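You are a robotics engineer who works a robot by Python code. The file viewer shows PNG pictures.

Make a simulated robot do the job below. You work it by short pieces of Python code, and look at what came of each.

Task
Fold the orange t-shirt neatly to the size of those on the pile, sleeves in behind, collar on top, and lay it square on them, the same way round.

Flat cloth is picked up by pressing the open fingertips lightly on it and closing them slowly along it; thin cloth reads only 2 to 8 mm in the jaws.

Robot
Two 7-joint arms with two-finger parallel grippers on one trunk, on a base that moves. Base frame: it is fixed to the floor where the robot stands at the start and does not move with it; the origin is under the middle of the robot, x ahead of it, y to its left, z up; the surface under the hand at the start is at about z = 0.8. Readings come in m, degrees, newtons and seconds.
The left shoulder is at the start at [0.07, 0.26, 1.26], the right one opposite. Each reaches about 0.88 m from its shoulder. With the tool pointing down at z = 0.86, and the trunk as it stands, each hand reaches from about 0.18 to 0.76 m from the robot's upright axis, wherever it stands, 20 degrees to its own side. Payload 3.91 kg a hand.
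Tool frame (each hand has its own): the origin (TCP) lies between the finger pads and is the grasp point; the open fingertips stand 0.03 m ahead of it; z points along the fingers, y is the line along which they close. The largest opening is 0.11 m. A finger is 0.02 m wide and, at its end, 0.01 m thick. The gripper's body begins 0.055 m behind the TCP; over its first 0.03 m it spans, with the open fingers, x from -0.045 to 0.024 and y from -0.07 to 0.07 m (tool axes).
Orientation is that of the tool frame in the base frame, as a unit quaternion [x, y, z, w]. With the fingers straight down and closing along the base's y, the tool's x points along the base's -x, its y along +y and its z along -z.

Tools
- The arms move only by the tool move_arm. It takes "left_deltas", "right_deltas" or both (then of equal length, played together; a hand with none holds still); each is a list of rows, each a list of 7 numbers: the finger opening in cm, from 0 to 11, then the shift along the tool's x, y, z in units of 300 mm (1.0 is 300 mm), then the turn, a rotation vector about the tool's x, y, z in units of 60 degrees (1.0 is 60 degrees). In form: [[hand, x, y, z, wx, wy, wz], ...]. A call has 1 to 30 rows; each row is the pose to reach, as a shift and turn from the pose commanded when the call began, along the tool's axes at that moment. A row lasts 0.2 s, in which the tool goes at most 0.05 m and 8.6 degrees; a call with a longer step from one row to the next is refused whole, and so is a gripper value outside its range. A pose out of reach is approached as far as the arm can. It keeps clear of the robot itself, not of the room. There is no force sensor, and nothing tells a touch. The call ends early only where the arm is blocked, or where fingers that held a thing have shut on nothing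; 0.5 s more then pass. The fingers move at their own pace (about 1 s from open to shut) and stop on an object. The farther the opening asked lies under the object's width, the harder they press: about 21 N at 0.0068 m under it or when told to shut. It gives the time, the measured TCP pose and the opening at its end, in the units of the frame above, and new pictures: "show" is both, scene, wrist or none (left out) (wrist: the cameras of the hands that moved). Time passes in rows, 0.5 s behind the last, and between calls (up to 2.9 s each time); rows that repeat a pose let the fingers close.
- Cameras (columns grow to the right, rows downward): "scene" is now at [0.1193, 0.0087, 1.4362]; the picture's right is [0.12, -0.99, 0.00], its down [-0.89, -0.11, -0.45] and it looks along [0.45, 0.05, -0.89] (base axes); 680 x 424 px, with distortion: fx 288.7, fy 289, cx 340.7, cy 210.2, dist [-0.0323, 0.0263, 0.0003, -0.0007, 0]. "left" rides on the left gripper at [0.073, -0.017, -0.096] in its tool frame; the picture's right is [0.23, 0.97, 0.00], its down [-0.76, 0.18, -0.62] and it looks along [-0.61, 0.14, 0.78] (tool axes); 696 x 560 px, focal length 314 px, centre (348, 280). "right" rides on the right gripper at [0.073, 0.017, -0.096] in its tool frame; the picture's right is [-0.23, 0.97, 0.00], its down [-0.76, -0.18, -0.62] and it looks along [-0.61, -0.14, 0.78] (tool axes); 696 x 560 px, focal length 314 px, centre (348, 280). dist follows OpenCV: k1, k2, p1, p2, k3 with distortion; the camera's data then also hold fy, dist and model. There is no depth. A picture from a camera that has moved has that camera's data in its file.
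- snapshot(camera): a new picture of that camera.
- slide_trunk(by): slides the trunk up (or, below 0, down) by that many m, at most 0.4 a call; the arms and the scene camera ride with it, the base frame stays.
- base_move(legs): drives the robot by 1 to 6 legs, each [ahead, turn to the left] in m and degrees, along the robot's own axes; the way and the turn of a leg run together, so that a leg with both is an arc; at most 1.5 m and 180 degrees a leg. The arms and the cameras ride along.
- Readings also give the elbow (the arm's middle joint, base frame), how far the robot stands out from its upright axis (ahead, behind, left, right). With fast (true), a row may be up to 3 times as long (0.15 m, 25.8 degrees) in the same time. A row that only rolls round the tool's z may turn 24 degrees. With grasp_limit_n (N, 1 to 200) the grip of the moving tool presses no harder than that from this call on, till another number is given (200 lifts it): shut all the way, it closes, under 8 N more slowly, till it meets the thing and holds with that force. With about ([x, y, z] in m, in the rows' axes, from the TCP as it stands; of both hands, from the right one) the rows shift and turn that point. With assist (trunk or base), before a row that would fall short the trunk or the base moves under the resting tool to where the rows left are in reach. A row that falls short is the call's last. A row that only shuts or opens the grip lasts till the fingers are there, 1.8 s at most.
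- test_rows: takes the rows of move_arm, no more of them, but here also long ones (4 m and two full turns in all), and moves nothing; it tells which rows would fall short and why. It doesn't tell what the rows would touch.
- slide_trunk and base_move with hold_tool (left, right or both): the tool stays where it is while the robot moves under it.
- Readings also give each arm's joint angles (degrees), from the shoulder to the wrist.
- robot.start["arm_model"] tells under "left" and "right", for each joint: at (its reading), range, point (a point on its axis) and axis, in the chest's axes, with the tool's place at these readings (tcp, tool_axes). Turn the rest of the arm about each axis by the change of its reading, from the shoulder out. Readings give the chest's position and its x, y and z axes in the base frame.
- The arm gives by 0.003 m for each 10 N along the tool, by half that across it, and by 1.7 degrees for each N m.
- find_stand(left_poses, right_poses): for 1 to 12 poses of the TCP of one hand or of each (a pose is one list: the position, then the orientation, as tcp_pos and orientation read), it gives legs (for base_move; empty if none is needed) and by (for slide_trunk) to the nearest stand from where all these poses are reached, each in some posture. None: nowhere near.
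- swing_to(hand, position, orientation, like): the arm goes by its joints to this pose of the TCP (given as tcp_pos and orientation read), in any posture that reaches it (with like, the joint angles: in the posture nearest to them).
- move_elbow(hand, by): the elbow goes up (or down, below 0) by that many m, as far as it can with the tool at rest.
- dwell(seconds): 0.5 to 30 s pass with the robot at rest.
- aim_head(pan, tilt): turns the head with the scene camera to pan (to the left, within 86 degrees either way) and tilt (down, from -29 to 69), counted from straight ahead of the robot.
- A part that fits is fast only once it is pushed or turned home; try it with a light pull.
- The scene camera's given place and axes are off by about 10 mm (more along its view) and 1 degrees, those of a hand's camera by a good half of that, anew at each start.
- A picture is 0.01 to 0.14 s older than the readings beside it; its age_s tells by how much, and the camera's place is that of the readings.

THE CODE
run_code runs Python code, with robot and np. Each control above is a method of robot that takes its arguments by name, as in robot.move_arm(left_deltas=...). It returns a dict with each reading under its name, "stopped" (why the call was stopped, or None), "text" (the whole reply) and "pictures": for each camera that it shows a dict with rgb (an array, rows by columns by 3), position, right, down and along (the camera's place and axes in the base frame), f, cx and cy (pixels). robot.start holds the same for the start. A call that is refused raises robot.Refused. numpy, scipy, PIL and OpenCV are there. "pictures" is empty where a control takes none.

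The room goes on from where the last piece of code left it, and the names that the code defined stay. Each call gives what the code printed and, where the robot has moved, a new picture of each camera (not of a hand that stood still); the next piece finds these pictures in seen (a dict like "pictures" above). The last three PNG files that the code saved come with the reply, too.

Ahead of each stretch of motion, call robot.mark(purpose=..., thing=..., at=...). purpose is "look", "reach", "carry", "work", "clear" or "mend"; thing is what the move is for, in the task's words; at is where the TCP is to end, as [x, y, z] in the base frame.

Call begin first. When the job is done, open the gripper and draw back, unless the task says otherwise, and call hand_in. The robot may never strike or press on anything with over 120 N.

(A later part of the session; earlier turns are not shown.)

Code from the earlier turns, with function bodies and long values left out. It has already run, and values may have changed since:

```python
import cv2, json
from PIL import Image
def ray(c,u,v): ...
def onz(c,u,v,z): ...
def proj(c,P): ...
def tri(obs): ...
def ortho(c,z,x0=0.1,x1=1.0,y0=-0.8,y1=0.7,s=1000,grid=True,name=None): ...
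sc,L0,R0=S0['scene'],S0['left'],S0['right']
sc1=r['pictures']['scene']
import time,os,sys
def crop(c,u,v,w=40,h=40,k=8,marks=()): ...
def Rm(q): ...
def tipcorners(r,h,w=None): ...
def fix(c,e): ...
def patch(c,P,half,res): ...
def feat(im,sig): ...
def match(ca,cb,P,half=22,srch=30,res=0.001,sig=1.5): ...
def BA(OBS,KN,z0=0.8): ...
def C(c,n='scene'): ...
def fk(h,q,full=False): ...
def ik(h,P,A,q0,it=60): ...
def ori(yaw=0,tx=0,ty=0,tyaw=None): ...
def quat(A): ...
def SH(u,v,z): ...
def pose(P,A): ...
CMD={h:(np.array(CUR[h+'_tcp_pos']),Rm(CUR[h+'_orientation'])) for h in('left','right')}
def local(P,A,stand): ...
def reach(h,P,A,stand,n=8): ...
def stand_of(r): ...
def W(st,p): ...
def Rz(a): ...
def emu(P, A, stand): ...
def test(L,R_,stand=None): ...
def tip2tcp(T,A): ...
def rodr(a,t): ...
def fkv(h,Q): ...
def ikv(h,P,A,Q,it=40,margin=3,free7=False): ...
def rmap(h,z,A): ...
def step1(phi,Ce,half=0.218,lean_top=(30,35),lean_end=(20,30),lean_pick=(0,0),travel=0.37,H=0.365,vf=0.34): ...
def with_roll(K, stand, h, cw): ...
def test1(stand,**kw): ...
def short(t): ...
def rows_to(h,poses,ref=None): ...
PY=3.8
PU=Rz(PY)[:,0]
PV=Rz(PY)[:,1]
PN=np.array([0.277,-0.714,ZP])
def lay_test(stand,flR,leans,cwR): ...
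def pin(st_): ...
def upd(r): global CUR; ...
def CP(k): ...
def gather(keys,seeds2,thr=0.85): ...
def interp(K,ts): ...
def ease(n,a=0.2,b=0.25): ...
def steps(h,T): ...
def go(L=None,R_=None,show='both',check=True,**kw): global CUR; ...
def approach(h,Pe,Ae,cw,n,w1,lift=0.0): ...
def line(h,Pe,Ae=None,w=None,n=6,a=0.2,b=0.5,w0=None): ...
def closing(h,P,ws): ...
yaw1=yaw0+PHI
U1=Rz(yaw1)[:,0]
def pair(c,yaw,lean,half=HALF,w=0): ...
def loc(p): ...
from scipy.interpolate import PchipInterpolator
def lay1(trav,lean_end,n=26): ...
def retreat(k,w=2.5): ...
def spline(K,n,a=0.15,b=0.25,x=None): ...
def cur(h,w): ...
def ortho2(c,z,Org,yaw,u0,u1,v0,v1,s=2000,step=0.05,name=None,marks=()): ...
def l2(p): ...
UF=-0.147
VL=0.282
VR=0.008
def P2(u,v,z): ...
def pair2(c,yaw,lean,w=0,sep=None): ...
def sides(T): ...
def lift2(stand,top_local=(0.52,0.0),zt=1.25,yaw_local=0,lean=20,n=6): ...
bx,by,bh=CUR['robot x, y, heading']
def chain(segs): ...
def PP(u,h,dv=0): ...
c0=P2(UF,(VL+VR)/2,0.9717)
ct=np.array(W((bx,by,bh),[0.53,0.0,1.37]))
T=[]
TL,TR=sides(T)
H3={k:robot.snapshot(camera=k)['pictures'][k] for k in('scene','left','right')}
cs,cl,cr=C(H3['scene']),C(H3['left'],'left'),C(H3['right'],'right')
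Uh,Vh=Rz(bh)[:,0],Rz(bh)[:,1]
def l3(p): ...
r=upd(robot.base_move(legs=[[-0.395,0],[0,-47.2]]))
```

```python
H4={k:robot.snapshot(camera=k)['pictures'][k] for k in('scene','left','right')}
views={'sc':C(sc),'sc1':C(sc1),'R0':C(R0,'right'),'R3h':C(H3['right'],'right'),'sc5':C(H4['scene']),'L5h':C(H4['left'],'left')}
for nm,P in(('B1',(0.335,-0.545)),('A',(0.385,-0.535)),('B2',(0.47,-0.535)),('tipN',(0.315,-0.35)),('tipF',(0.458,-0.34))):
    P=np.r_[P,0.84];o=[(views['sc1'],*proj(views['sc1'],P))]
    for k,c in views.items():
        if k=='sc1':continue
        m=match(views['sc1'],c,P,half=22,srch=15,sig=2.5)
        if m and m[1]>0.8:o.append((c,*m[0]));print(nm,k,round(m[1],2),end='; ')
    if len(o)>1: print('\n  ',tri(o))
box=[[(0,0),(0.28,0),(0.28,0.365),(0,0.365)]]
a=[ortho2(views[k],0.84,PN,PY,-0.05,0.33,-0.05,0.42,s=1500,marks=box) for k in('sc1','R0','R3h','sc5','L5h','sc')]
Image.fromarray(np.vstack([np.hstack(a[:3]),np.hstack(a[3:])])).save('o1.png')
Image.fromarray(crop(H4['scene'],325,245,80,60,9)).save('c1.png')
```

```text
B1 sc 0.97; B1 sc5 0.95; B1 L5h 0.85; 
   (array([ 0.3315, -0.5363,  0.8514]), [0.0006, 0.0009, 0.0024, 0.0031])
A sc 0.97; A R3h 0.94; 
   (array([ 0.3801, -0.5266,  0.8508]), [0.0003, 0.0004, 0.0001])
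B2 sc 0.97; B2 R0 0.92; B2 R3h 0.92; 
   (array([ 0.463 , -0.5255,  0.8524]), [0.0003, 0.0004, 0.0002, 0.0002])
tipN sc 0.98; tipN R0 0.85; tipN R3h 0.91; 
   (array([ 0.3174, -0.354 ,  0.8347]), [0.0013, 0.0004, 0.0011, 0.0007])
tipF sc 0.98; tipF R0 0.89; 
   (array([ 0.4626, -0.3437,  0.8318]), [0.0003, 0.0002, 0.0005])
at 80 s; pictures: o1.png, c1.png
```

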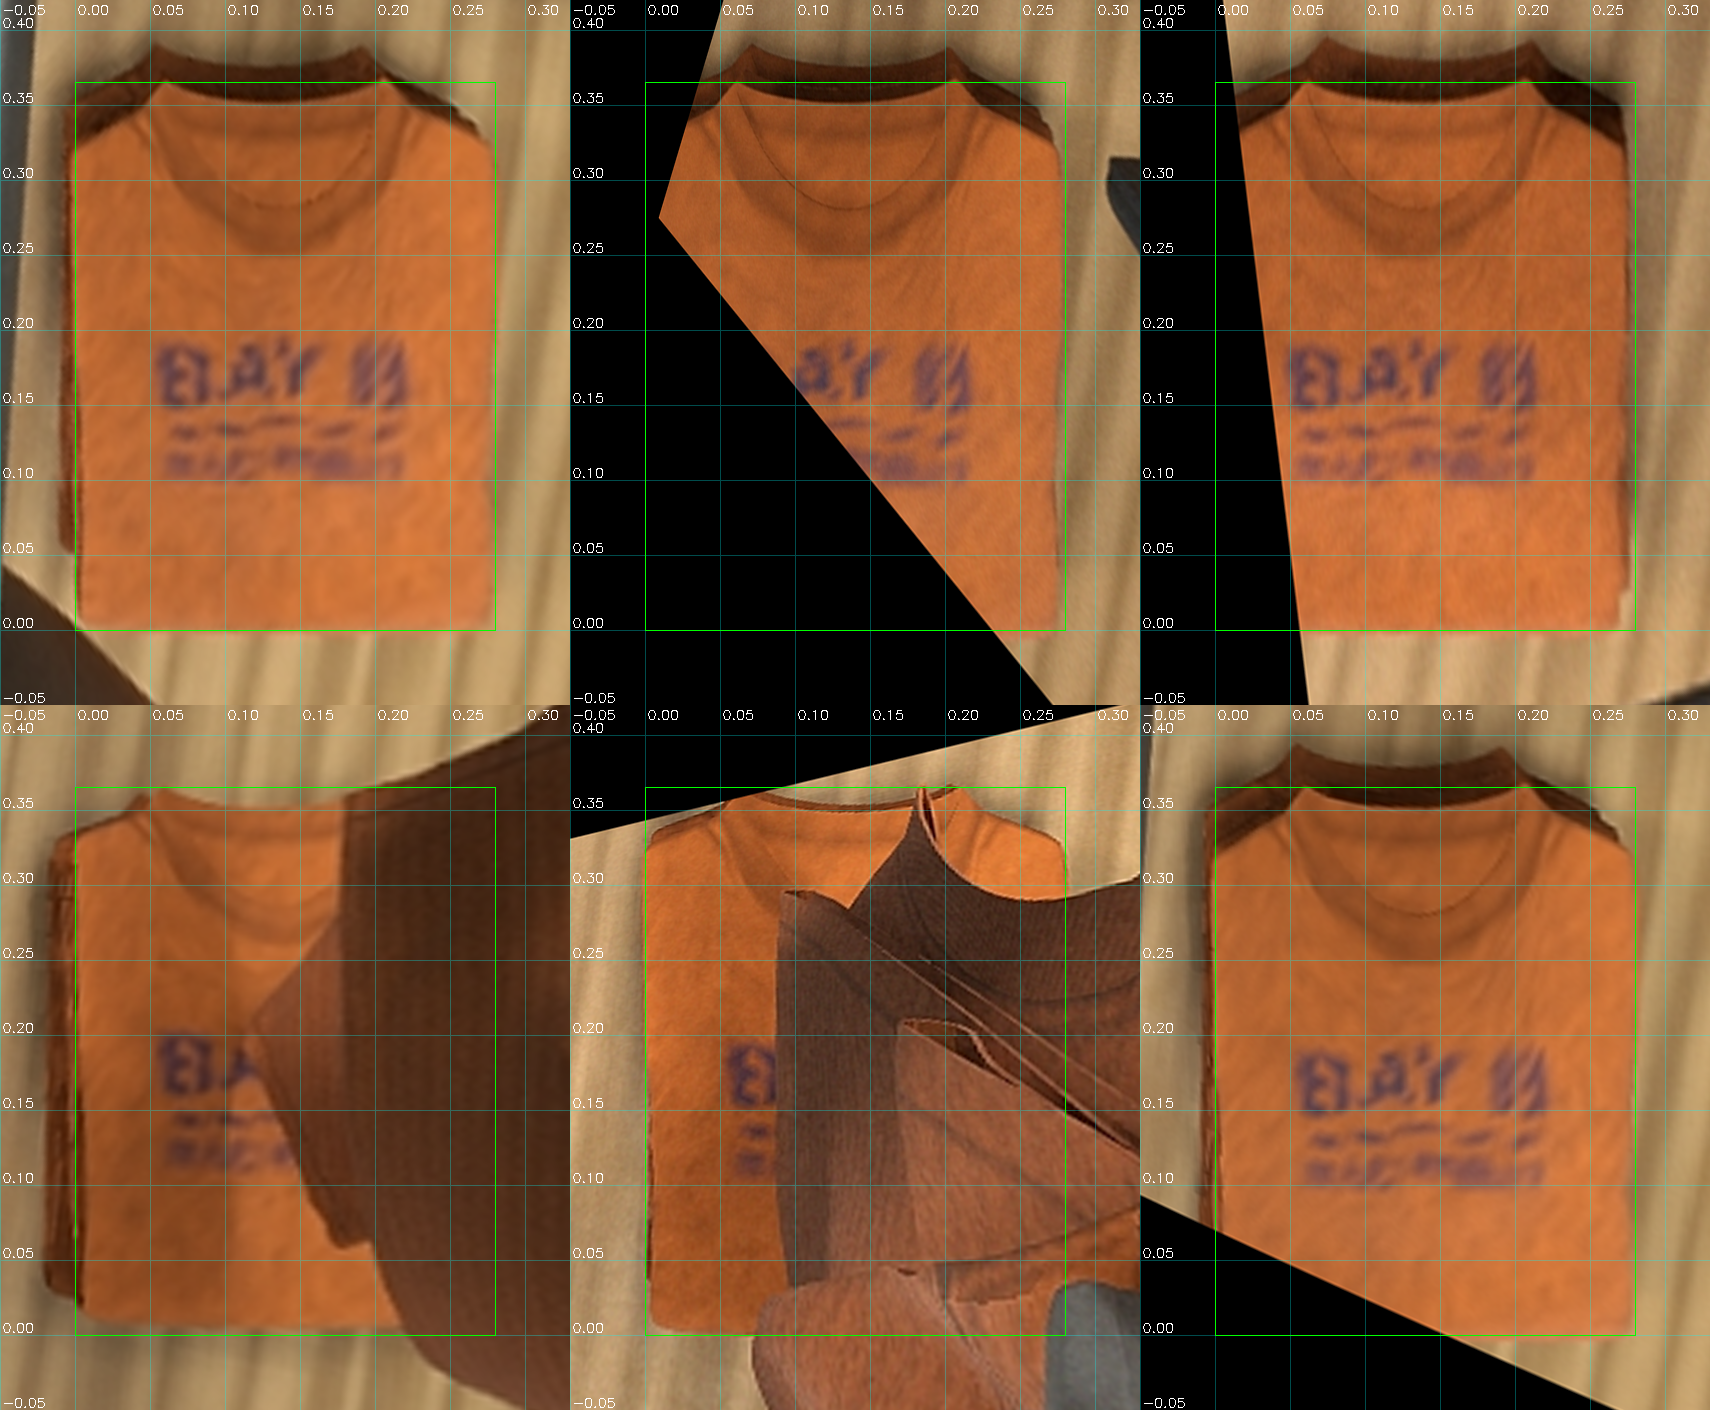

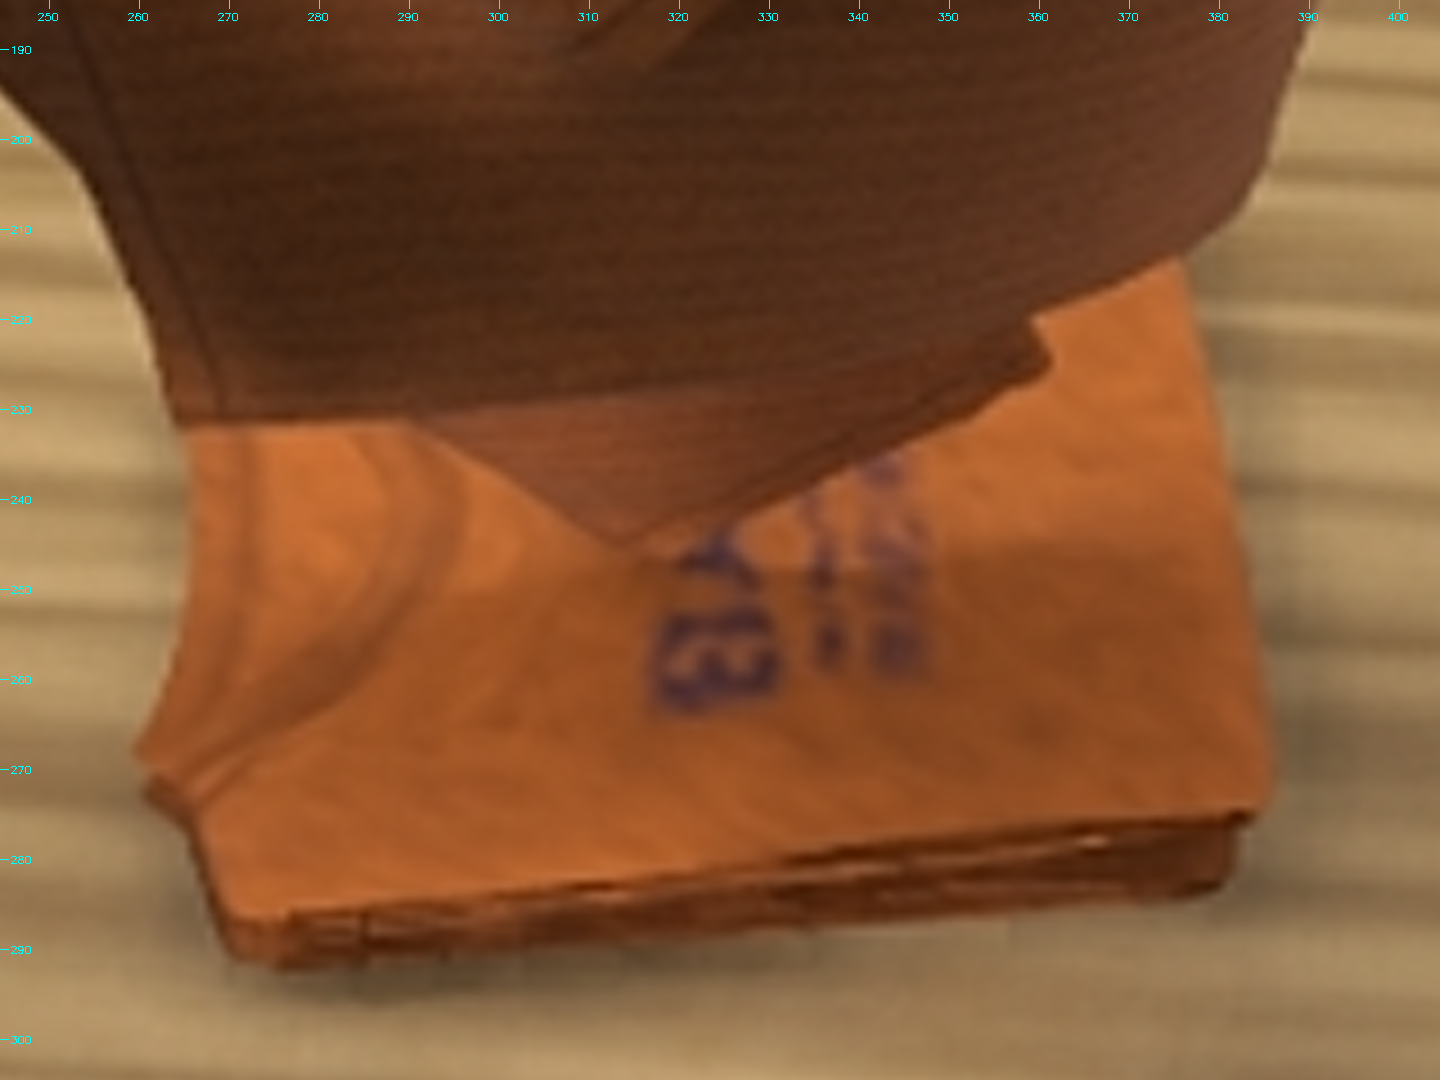

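```python
import mujoco
def chain_xml(Lg,mu_c,mu_p,seg=0.01,rad=0.0022):
    def arm(name,L,Lfull,x0):
        n=int(round(L/seg));s_='';
        for i in range(n):
            d=(i+0.5)*seg;f=1.0 if d<Lfull else max(0.06,0.35*(1-(d-Lfull)/(L-Lfull))+0.05)
            m=0.25*seg*f;k=m/seg*9.81*Lg**3/seg
            s_+='<body name="%s%d" pos="%f 0 %f"><joint type="hinge" axis="0 1 0" stiffness="%g" damping="%g" armature="2e-8"/><geom type="capsule" fromto="0 0 0 0 0 %f" size="%f" mass="%g" friction="%f"/>'%(name,i,x0 if i==0 else 0,0 if i==0 else -seg,k,k*0.03,-seg,rad,m,mu_c)
        return s_+'</body>'*n,n
    b,nb=arm('b',0.50,0.366,0.0025);f,nf=arm('f',0.21,0.085,-0.0025)
    return '''<mujoco><option timestep="0.001" integrator="implicitfast" viscosity="0.002"/><default><geom solref="0.004 1"/></default><worldbody>
    <geom type="plane" size="2 2 .1" pos="0 0 -0.052" friction="0.3" priority="1"/><geom type="box" size="0.1365 .2 .026" pos="0.1365 0 -0.026" friction="%f" priority="1"/>
    <body name="h" pos="0 0 0"><inertial pos="0 0 0" mass="5" diaginertia="1 1 1"/><joint name="x" type="slide" axis="1 0 0"/><joint name="z" type="slide" axis="0 0 1"/><joint name="r" type="hinge" axis="0 -1 0"/>%s%s</body></worldbody>
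    <actuator><position joint="x" kp="50000" kv="1000"/><position joint="z" kp="50000" kv="1000"/><position joint="r" kp="5000" kv="200"/></actuator></mujoco>'''%(mu_p,b,f),nb,nf
def simlay(path,Lg=0.018,mu_c=0.6,mu_p=0.6,speed=0.10):
    x,nb,nf=chain_xml(Lg,mu_c,mu_p);m=mujoco.MjModel.from_xml_string(x);d=mujoco.MjData(m)
    path=np.array(path,float);path[:,2]=np.radians(path[:,2]);d.qpos[:3]=path[0];d.ctrl[:]=path[0];d.qpos[3]=path[0,2];d.qpos[3+nb]=path[0,2]
    for _ in range(1500): mujoco.mj_step(m,d)
    snaps=[]
    for a,b in zip(path[:-1],path[1:]):
        n=int(np.linalg.norm((b-a)[:2])/speed/0.001)+1
        for i in range(n): d.ctrl[:]=a+(b-a)*(i+1)/n;mujoco.mj_step(m,d)
        snaps.append((d.xpos[2:2+nb][:,[0,2]].copy(),d.xpos[2+nb:][:,[0,2]].copy()))
    for _ in range(500): mujoco.mj_step(m,d)
    snaps.append((d.xpos[2:2+nb][:,[0,2]].copy(),d.xpos[2+nb:][:,[0,2]].copy()))
    return snaps
def draw(snaps,title):
    im=np.full((420,560,3),255,np.uint8);f=lambda p:np.c_[(p[:,0]+0.05)*1400,340-p[:,1]*1400].round().astype(np.int32)
    cv2.rectangle(im,(70,340),(int(0.323*1400),412),(200,200,200),-1)
    for i,(b,fl) in enumerate(snaps):
        last=i==len(snaps)-1
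        cv2.polylines(im,[f(b)],False,(220,60,0) if last else(250,200,160),2 if last else 1);cv2.polylines(im,[f(fl)],False,(0,60,220) if last else(170,200,250),2 if last else 1)
    cv2.putText(im,title,(5,15),0,0.5,(0,0,0),1);return im
path=[(0.02,0.52,20),(0.045,0.495,20),(0.085,0.47,20),(0.18,0.375,25),(0.283,0.275,30),(0.235,0.228,30),(0.205,0.205,30),(0.12,0.122,33),(0.07,0.075,38),(0.022,0.025,40)]
ims=[];t0=time.time()
for Lg,mc,mp in[(0.015,0.6,0.6),(0.015,0.6,0.3),(0.015,0.3,0.3),(0.025,0.6,0.6),(0.025,0.6,0.3),(0.025,0.3,0.3)]:
    sn=simlay(path,Lg,mc,mp);b,fl=sn[-1]
    t='Lg %.3f mu %.1f/%.1f far %.3f tip %.3f flap %.3f'%(Lg,mc,mp,b[:,0].max(),b[-1,0],fl[-1,0]);print(t,'loop h',b[20:,1].max());ims.append(draw(sn,t))
print(time.time()-t0)
Image.fromarray(np.vstack([np.hstack(ims[:3]),np.hstack(ims[3:])])).save('sim.png')
```

```text
Lg 0.015 mu 0.6/0.6 far 0.289 tip 0.074 flap 0.189 loop h 0.012343965284654606
Lg 0.015 mu 0.6/0.3 far 0.291 tip 0.084 flap 0.194 loop h 0.007759470498246445
Lg 0.015 mu 0.3/0.3 far 0.291 tip 0.084 flap 0.190 loop h 0.007336419387892082
Lg 0.025 mu 0.6/0.6 far 0.280 tip 0.064 flap 0.213 loop h 0.02563536309217257
Lg 0.025 mu 0.6/0.3 far 0.280 tip 0.064 flap 0.214 loop h 0.02563116064339253
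Lg 0.025 mu 0.3/0.3 far 0.280 tip 0.064 flap 0.216 loop h 0.02570892414018148
51.87710690498352
at 80 s; pictures: sim.png
```

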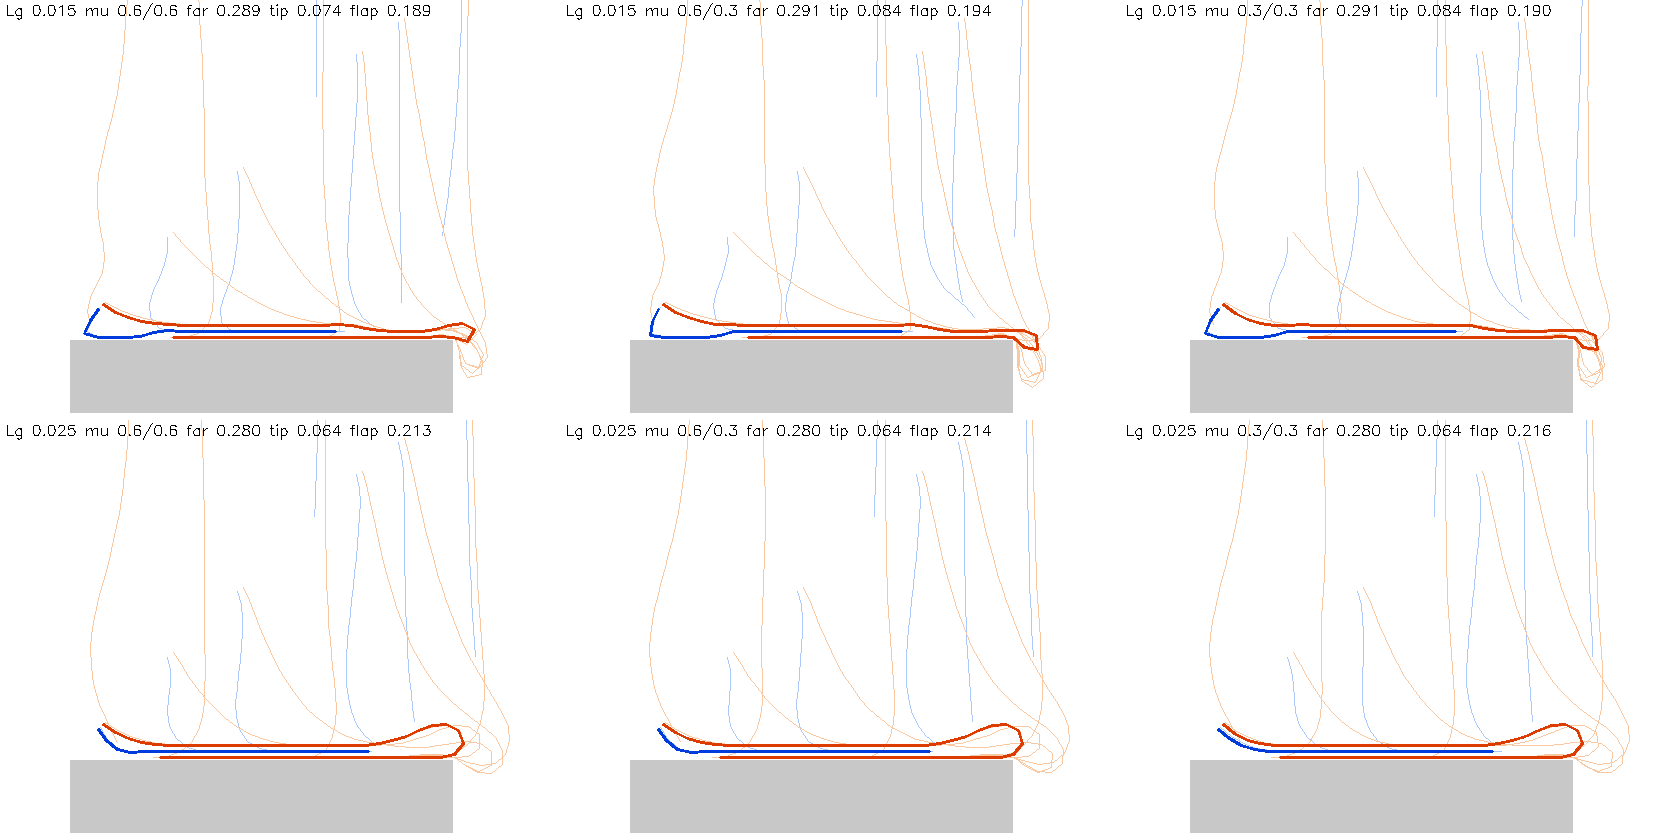

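```python
path=[(0.0,0.52,20),(0.025,0.495,20),(0.065,0.47,20),(0.165,0.372,25),(0.262,0.278,30),(0.222,0.238,30),(0.19,0.21,30),(0.11,0.125,33),(0.065,0.075,38),(0.022,0.025,40)]
ims=[]
for Lg,mc,mp in[(0.014,0.6,0.6),(0.018,0.6,0.3),(0.022,0.6,0.6),(0.014,0.3,0.3),(0.018,1.0,1.0),(0.028,0.6,0.3)]:
    sn=simlay(path,Lg,mc,mp,speed=0.08);b,fl=sn[-1]
    t='Lg %.3f mu %.1f/%.1f far %.3f tip %.3f flap %.3f'%(Lg,mc,mp,b[:,0].max(),b[-1,0],fl[-1,0]);print(t,'side edge at turn',sn[3][0][36:38].mean(0),'end',b[36:38].mean(0));ims.append(draw(sn,t))
Image.fromarray(np.vstack([np.hstack(ims[:3]),np.hstack(ims[3:])])).save('sim.png')
def lp(p): d=np.array(p)-PN;return np.round([d@PU,d@PV,p[2]],4)
cs,cl,cr=C(H4['scene']),C(H4['left'],'left'),C(H4['right'],'right')
for h in('left','right'): print(h,lp(CMD[h][0]+0.03*CMD[h][1][:,2]))
print('sleeve tip',lp(onz(cs,314,246,0.87)),'hem corner',lp(tri([(cs,264.5,232),(cl,249,57)])[0]),'U bottom',lp(onz(cs,383,208,1.005)),'armpit',lp(onz(cs,359,220,1.003)))
```

```text
Lg 0.014 mu 0.6/0.6 far 0.273 tip 0.046 flap 0.185 side edge at turn [0.1715 0.0022] end [0.1707 0.0022]
Lg 0.018 mu 0.6/0.3 far 0.272 tip 0.044 flap 0.154 side edge at turn [0.1699 0.0022] end [0.1692 0.0022]
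Lg 0.022 mu 0.6/0.6 far 0.264 tip 0.031 flap 0.162 side edge at turn [0.1566 0.0022] end [0.156  0.0022]
Lg 0.014 mu 0.3/0.3 far 0.274 tip 0.050 flap 0.180 side edge at turn [0.1753 0.0022] end [0.1745 0.0022]
Lg 0.018 mu 1.0/1.0 far 0.269 tip 0.040 flap 0.158 side edge at turn [0.166  0.0022] end [0.1653 0.0022]
Lg 0.028 mu 0.6/0.3 far 0.261 tip 0.028 flap 0.171 side edge at turn [0.1521 0.0022] end [0.1519 0.0022]
left [0.0806 0.2987 1.3704]
right [0.0756 0.0258 1.3716]
sleeve tip [0.0977 0.2061 0.87  ] hem corner [0.0746 0.3143 0.9988] U bottom [0.1117 0.0191 1.005 ] armpit [0.0823 0.0843 1.003 ]
at 80 s; pictures: sim.png
```

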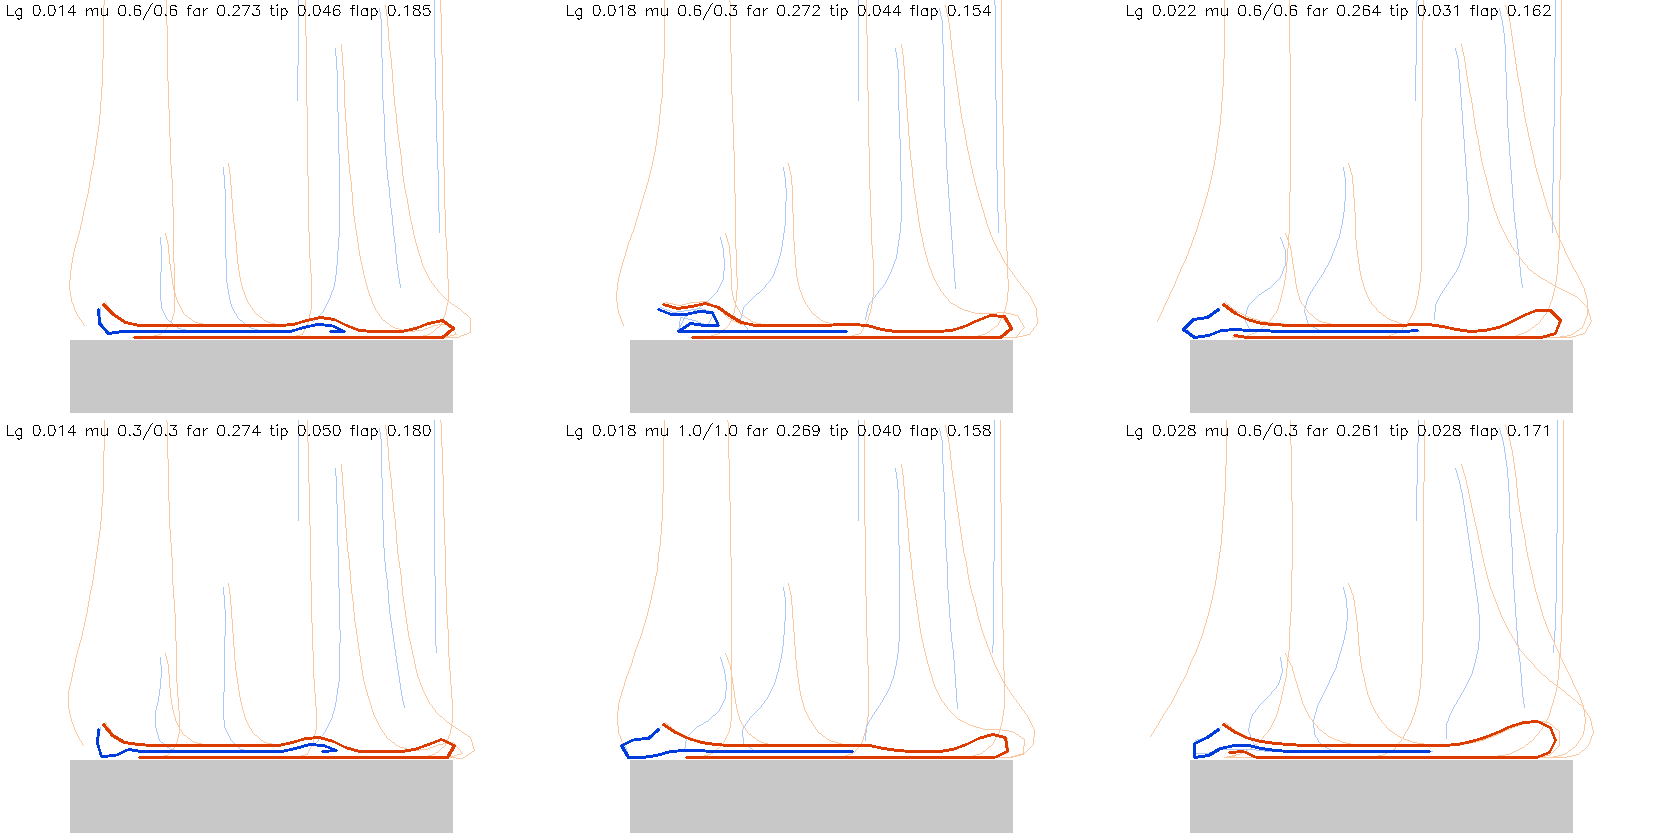

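```python
ZP=0.85;PN[2]=ZP
def PP(u,h,dv=0): return PN+u*PU+(0.171+dv)*PV+[0,0,h]
def laypath(K,n,a=0.2,b=0.25,yaw=None):
    K=np.array(K,float)
    if K.shape[1]==3: K=np.c_[K,np.zeros(len(K))]
    d=np.linalg.norm(np.diff(K[:,:2],axis=0),axis=1);x=np.r_[0,np.cumsum(d)]/d.sum();f=PchipInterpolator(x,K)
    return [pair2(PP(k[0],k[1],k[3]),PY if yaw is None else yaw,k[2]) for k in f(ease(n,a,b))]
TA=laypath([(0.078,0.521,20,-0.009),(0.0,0.519,10,0)],8,0.4,0.5)+laypath([(0.0,0.519,10),(0.025,0.497,8),(0.065,0.469,6),(0.19,0.345,6)],19,0.2,0.2)
TL,TR=sides(TA);print(steps('left',TL),steps('right',TR))
for lr in(12,16,20):
    rest=[pair2(PP(u,h),PY,ln) for u,h,ln in[(0.23,0.305,10),(0.268,0.27,lr),(0.235,0.225,30),(0.2,0.195,33),(0.12,0.11,38),(0.075,0.068,40),(0.02,0.02,40)]]
    rest.append([(3,k[1]-0.05*k[2][:,2],k[2]) for k in rest[-1]])
    print(lr,short(test(*sides(TA[1::2]+rest))))
```

```text
[0.017 2.257] [0.017 2.257]
12 every row is in reach
16 every row is in reach
20 every row is in reach
at 80 s; pictures: scene
```

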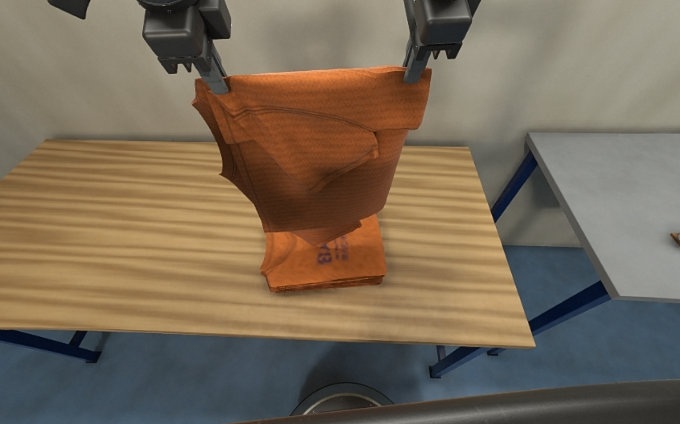

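```python
robot.mark(purpose='carry',thing='the orange t-shirt',at=[float(v) for v in pair2(PP(0.02,0.02),PY,40)[0][1]])
r=go(TL,TR)
def look(z=0.855):
    global cs,cl,cr,HH
    HH={k:robot.snapshot(camera=k)['pictures'][k] for k in('scene','left','right')}
    cs,cl,cr=C(HH['scene']),C(HH['left'],'left'),C(HH['right'],'right')
    box=[[(0,0.009),(0.273,0.009),(0.273,0.365),(0,0.365)]]
    a=[ortho2(c,z,PN,PY,-0.06,0.34,-0.05,0.43,s=1500,marks=box) for c in(cs,cl,cr)]
    Image.fromarray(np.hstack(a)).save('o1.png')
    Image.fromarray(crop(HH['scene'],322,205,110,100,7)).save('c1.png')
look()
```

```text
left tcp [0.4426, -0.395, 1.2245] err mm [-0.4 -0.7 -0.3] deg 0.4 w 0.0073 q [118.2, 7.5, -127.9, 75.1, -61.5, 29.5, 67.7]
right tcp [0.4611, -0.6676, 1.2248] err mm [-0.1  0.1 -0. ] deg 0.4 w 0.007 q [117.6, 6.1, -127.1, 73.6, -61.8, 29.9, -112.4]
t 85.7 stopped: None chest [-0.1835, -0.5779, 1.3797]
at 87 s; pictures: scene, right, left, o1.png, c1.png
```

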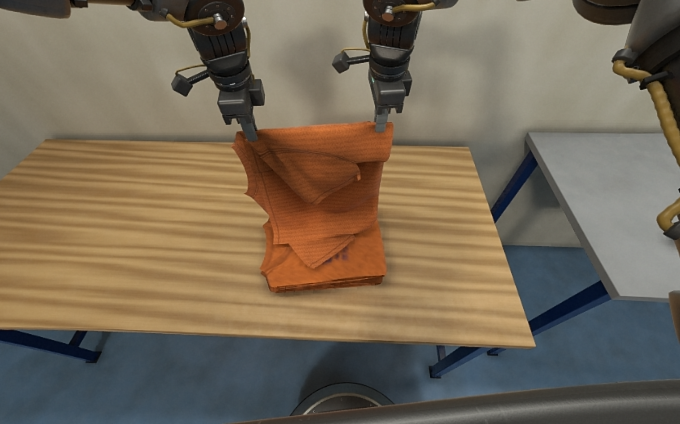

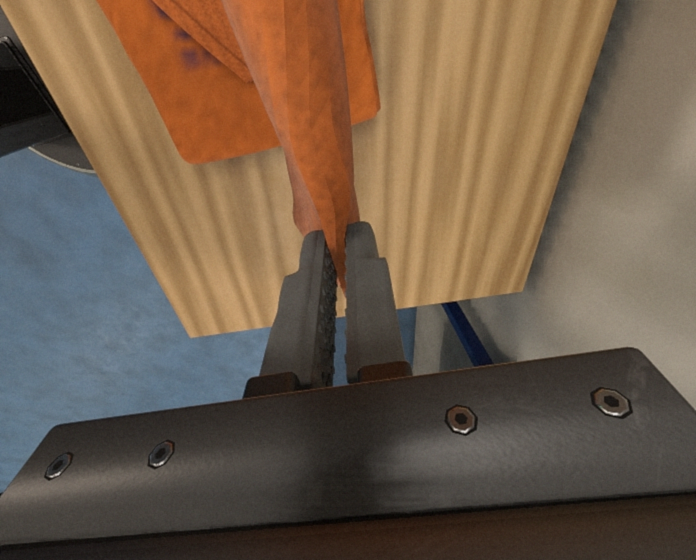

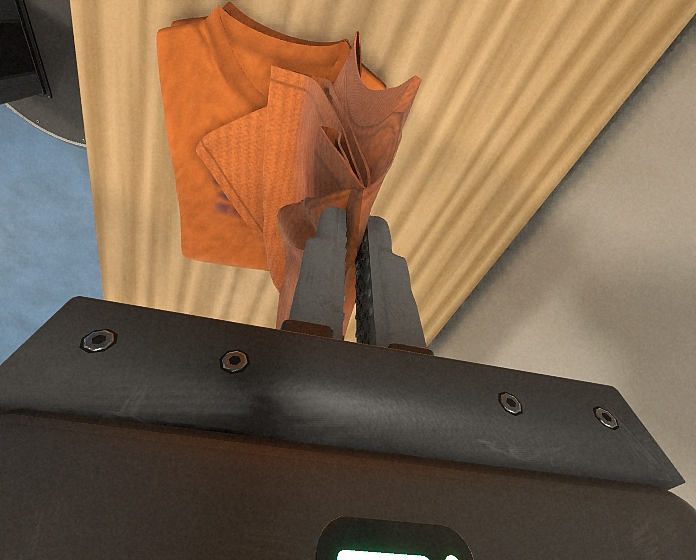

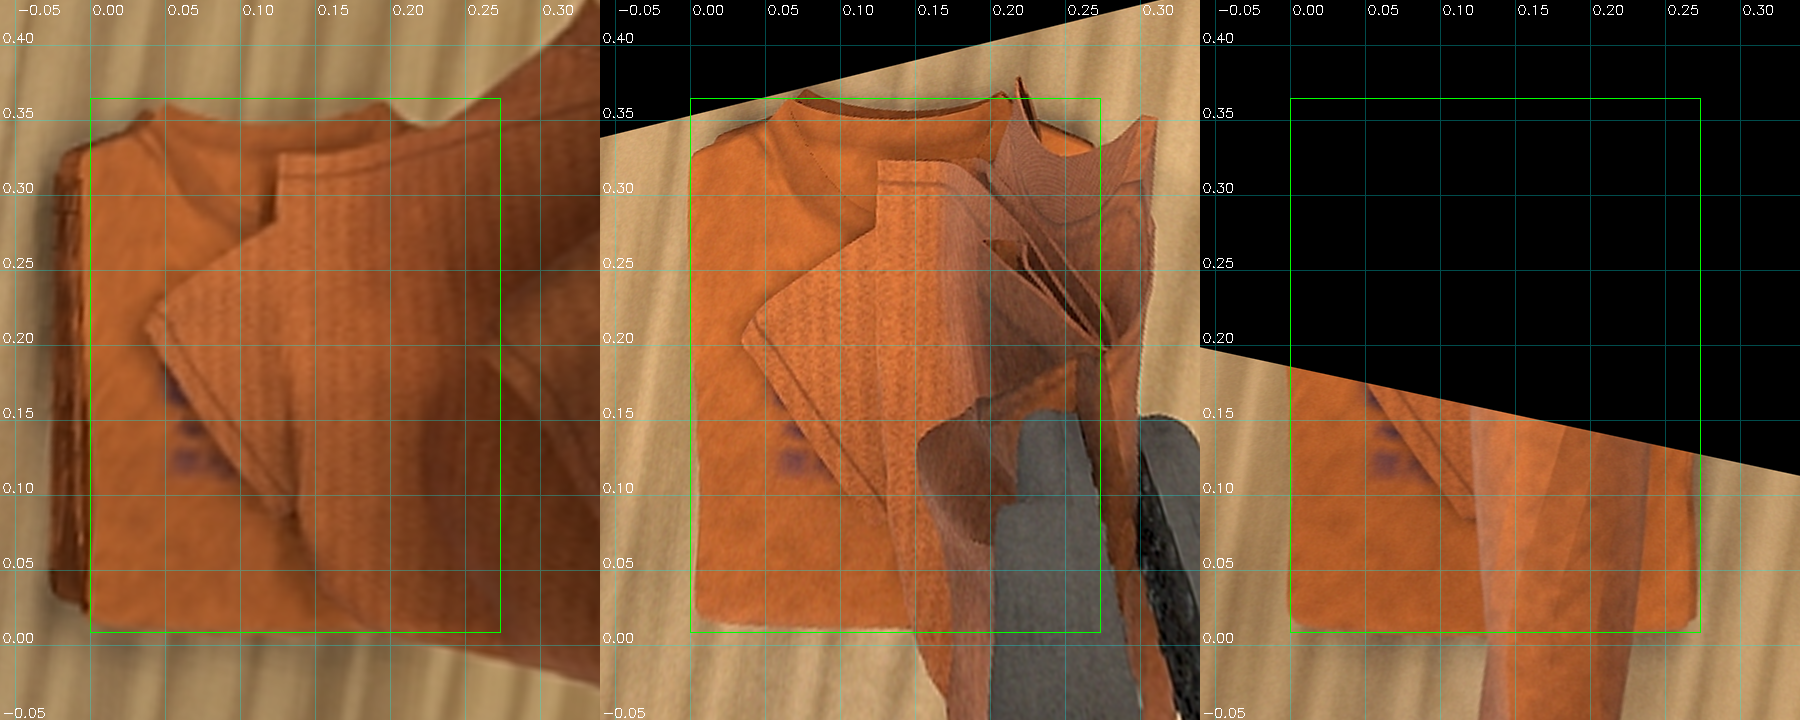

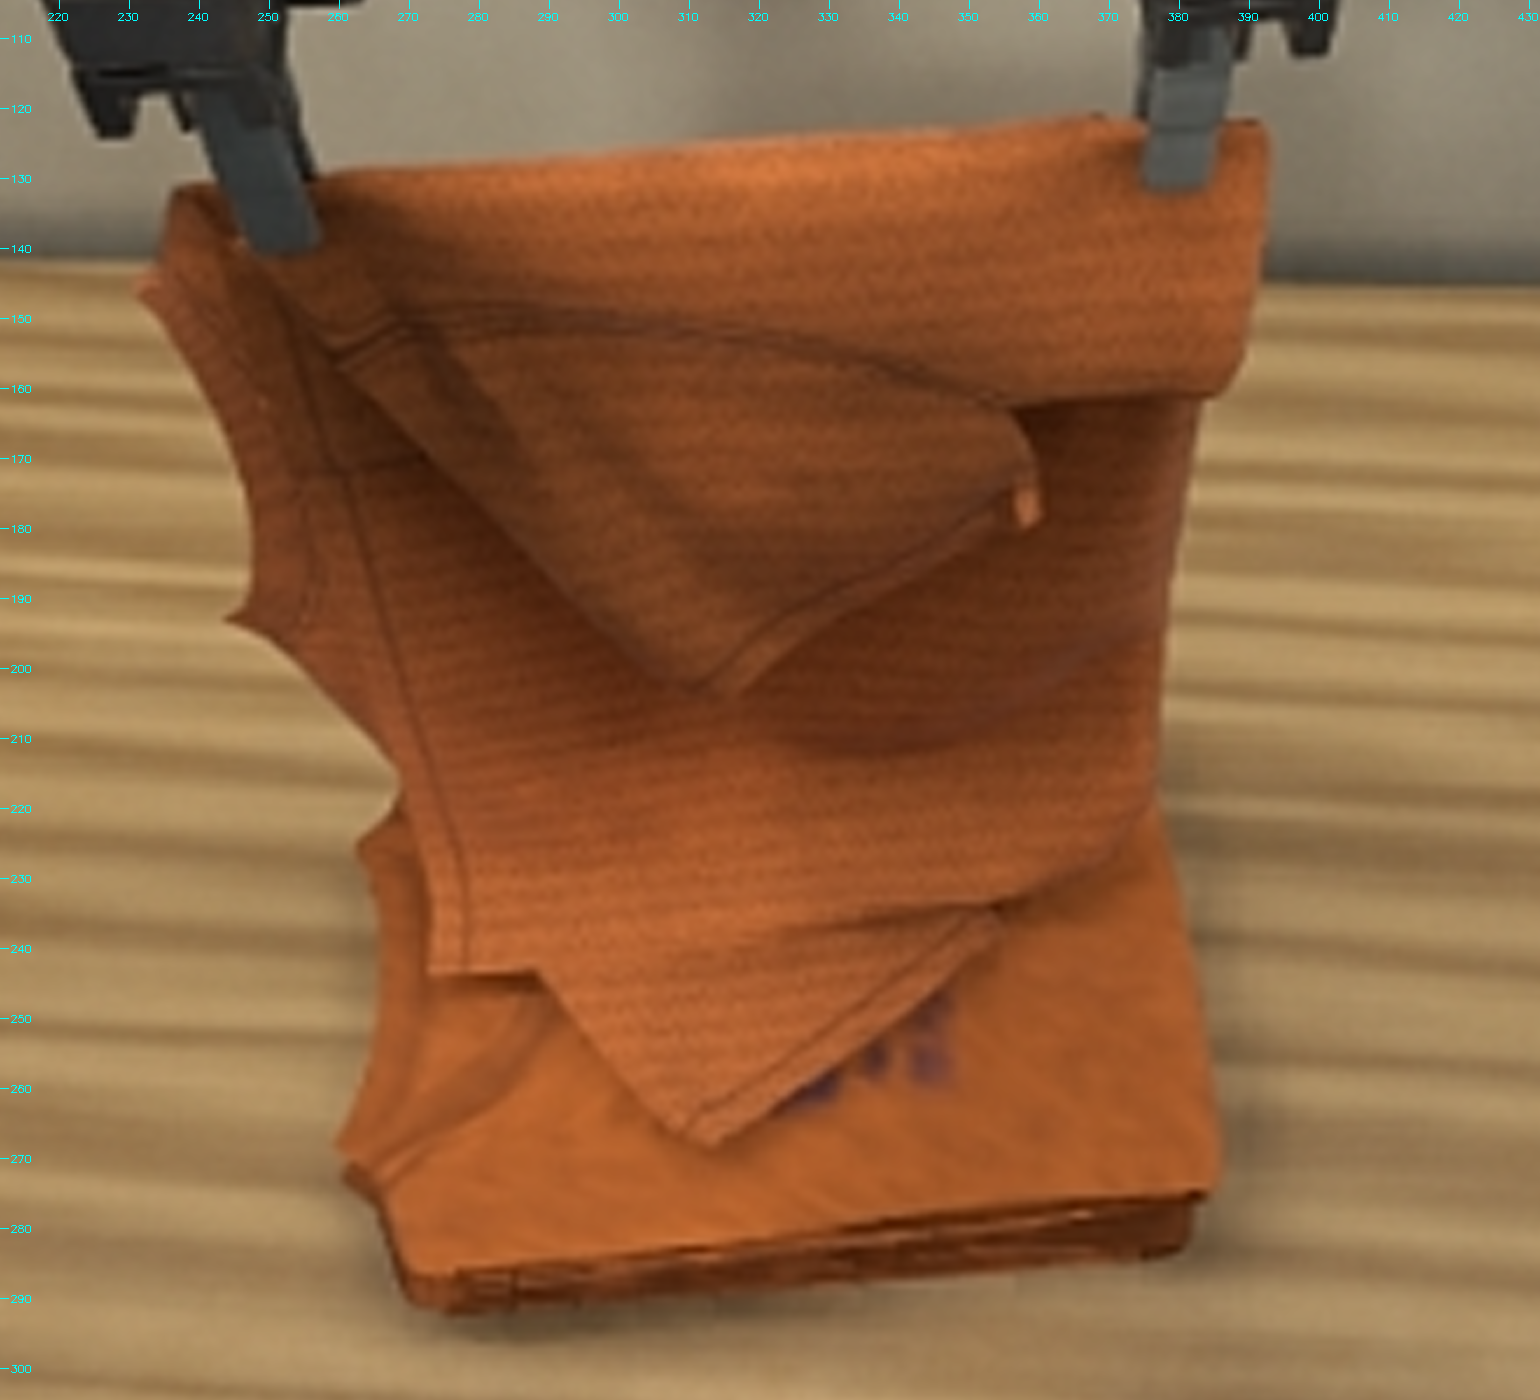

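```python
print('hem corner',[(lp(p),e) for p,e in[tri([(cs,273,243.5),(cl,271,66)])]])
print('sleeve tip',[(lp(p),e) for p,e in[tri([(cs,313,268),(cl,196,150)])]])
print('sleeve low',[(lp(p),e) for p,e in[tri([(cs,355,236.5),(cr,246,82)])]])
def boost(im):
    im=im.astype(np.float32);lo,hi=np.percentile(im[...,0],1),np.percentile(im[...,0],99.5)
    return np.clip((im-lo*0.7)/(hi-lo*0.7)*255,0,255).astype(np.uint8)
def avg(cam,n=6):
    return np.mean([robot.snapshot(camera=cam)['pictures'][cam]['rgb'].astype(np.float32) for _ in range(n)],0).astype(np.uint8)
Image.fromarray(boost(crop(avg('scene'),355,215,45,40,14))).save('c1.png')
Image.fromarray(crop(HH['left'],300,210,80,110,6)).save('c2.png')
Image.fromarray(crop(HH['right'],300,130,110,130,5)).save('c3.png')
for u in(0.15,0.18,0.2,0.22):print(u,proj(cs,PN+u*PU+0.015*PV),proj(cl,PN+u*PU+0.015*PV),proj(cr,PN+u*PU+0.015*PV))
```

```text
hem corner [(array([0.1248, 0.3244, 0.8593]), [0.0016, 0.0016])]
sleeve tip [(array([0.0354, 0.2092, 0.862 ]), [0.0033, 0.0033])]
sleeve low [(array([0.1176, 0.0859, 0.87  ]), [0.0002, 0.0002])]
0.15 [376.708  228.9793] [270.4522 267.3385] [292.7638 134.2148]
0.18 [375.1004 220.933 ] [287.0863 269.4304] [314.2162 128.4064]
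0.2 [374.0629 215.745 ] [297.962  270.7981] [328.5943 124.5133]
0.22 [373.0515 210.6921] [308.6712 272.1449] [343.0341 120.6036]
at 87 s; pictures: c1.png, c2.png, c3.png
```

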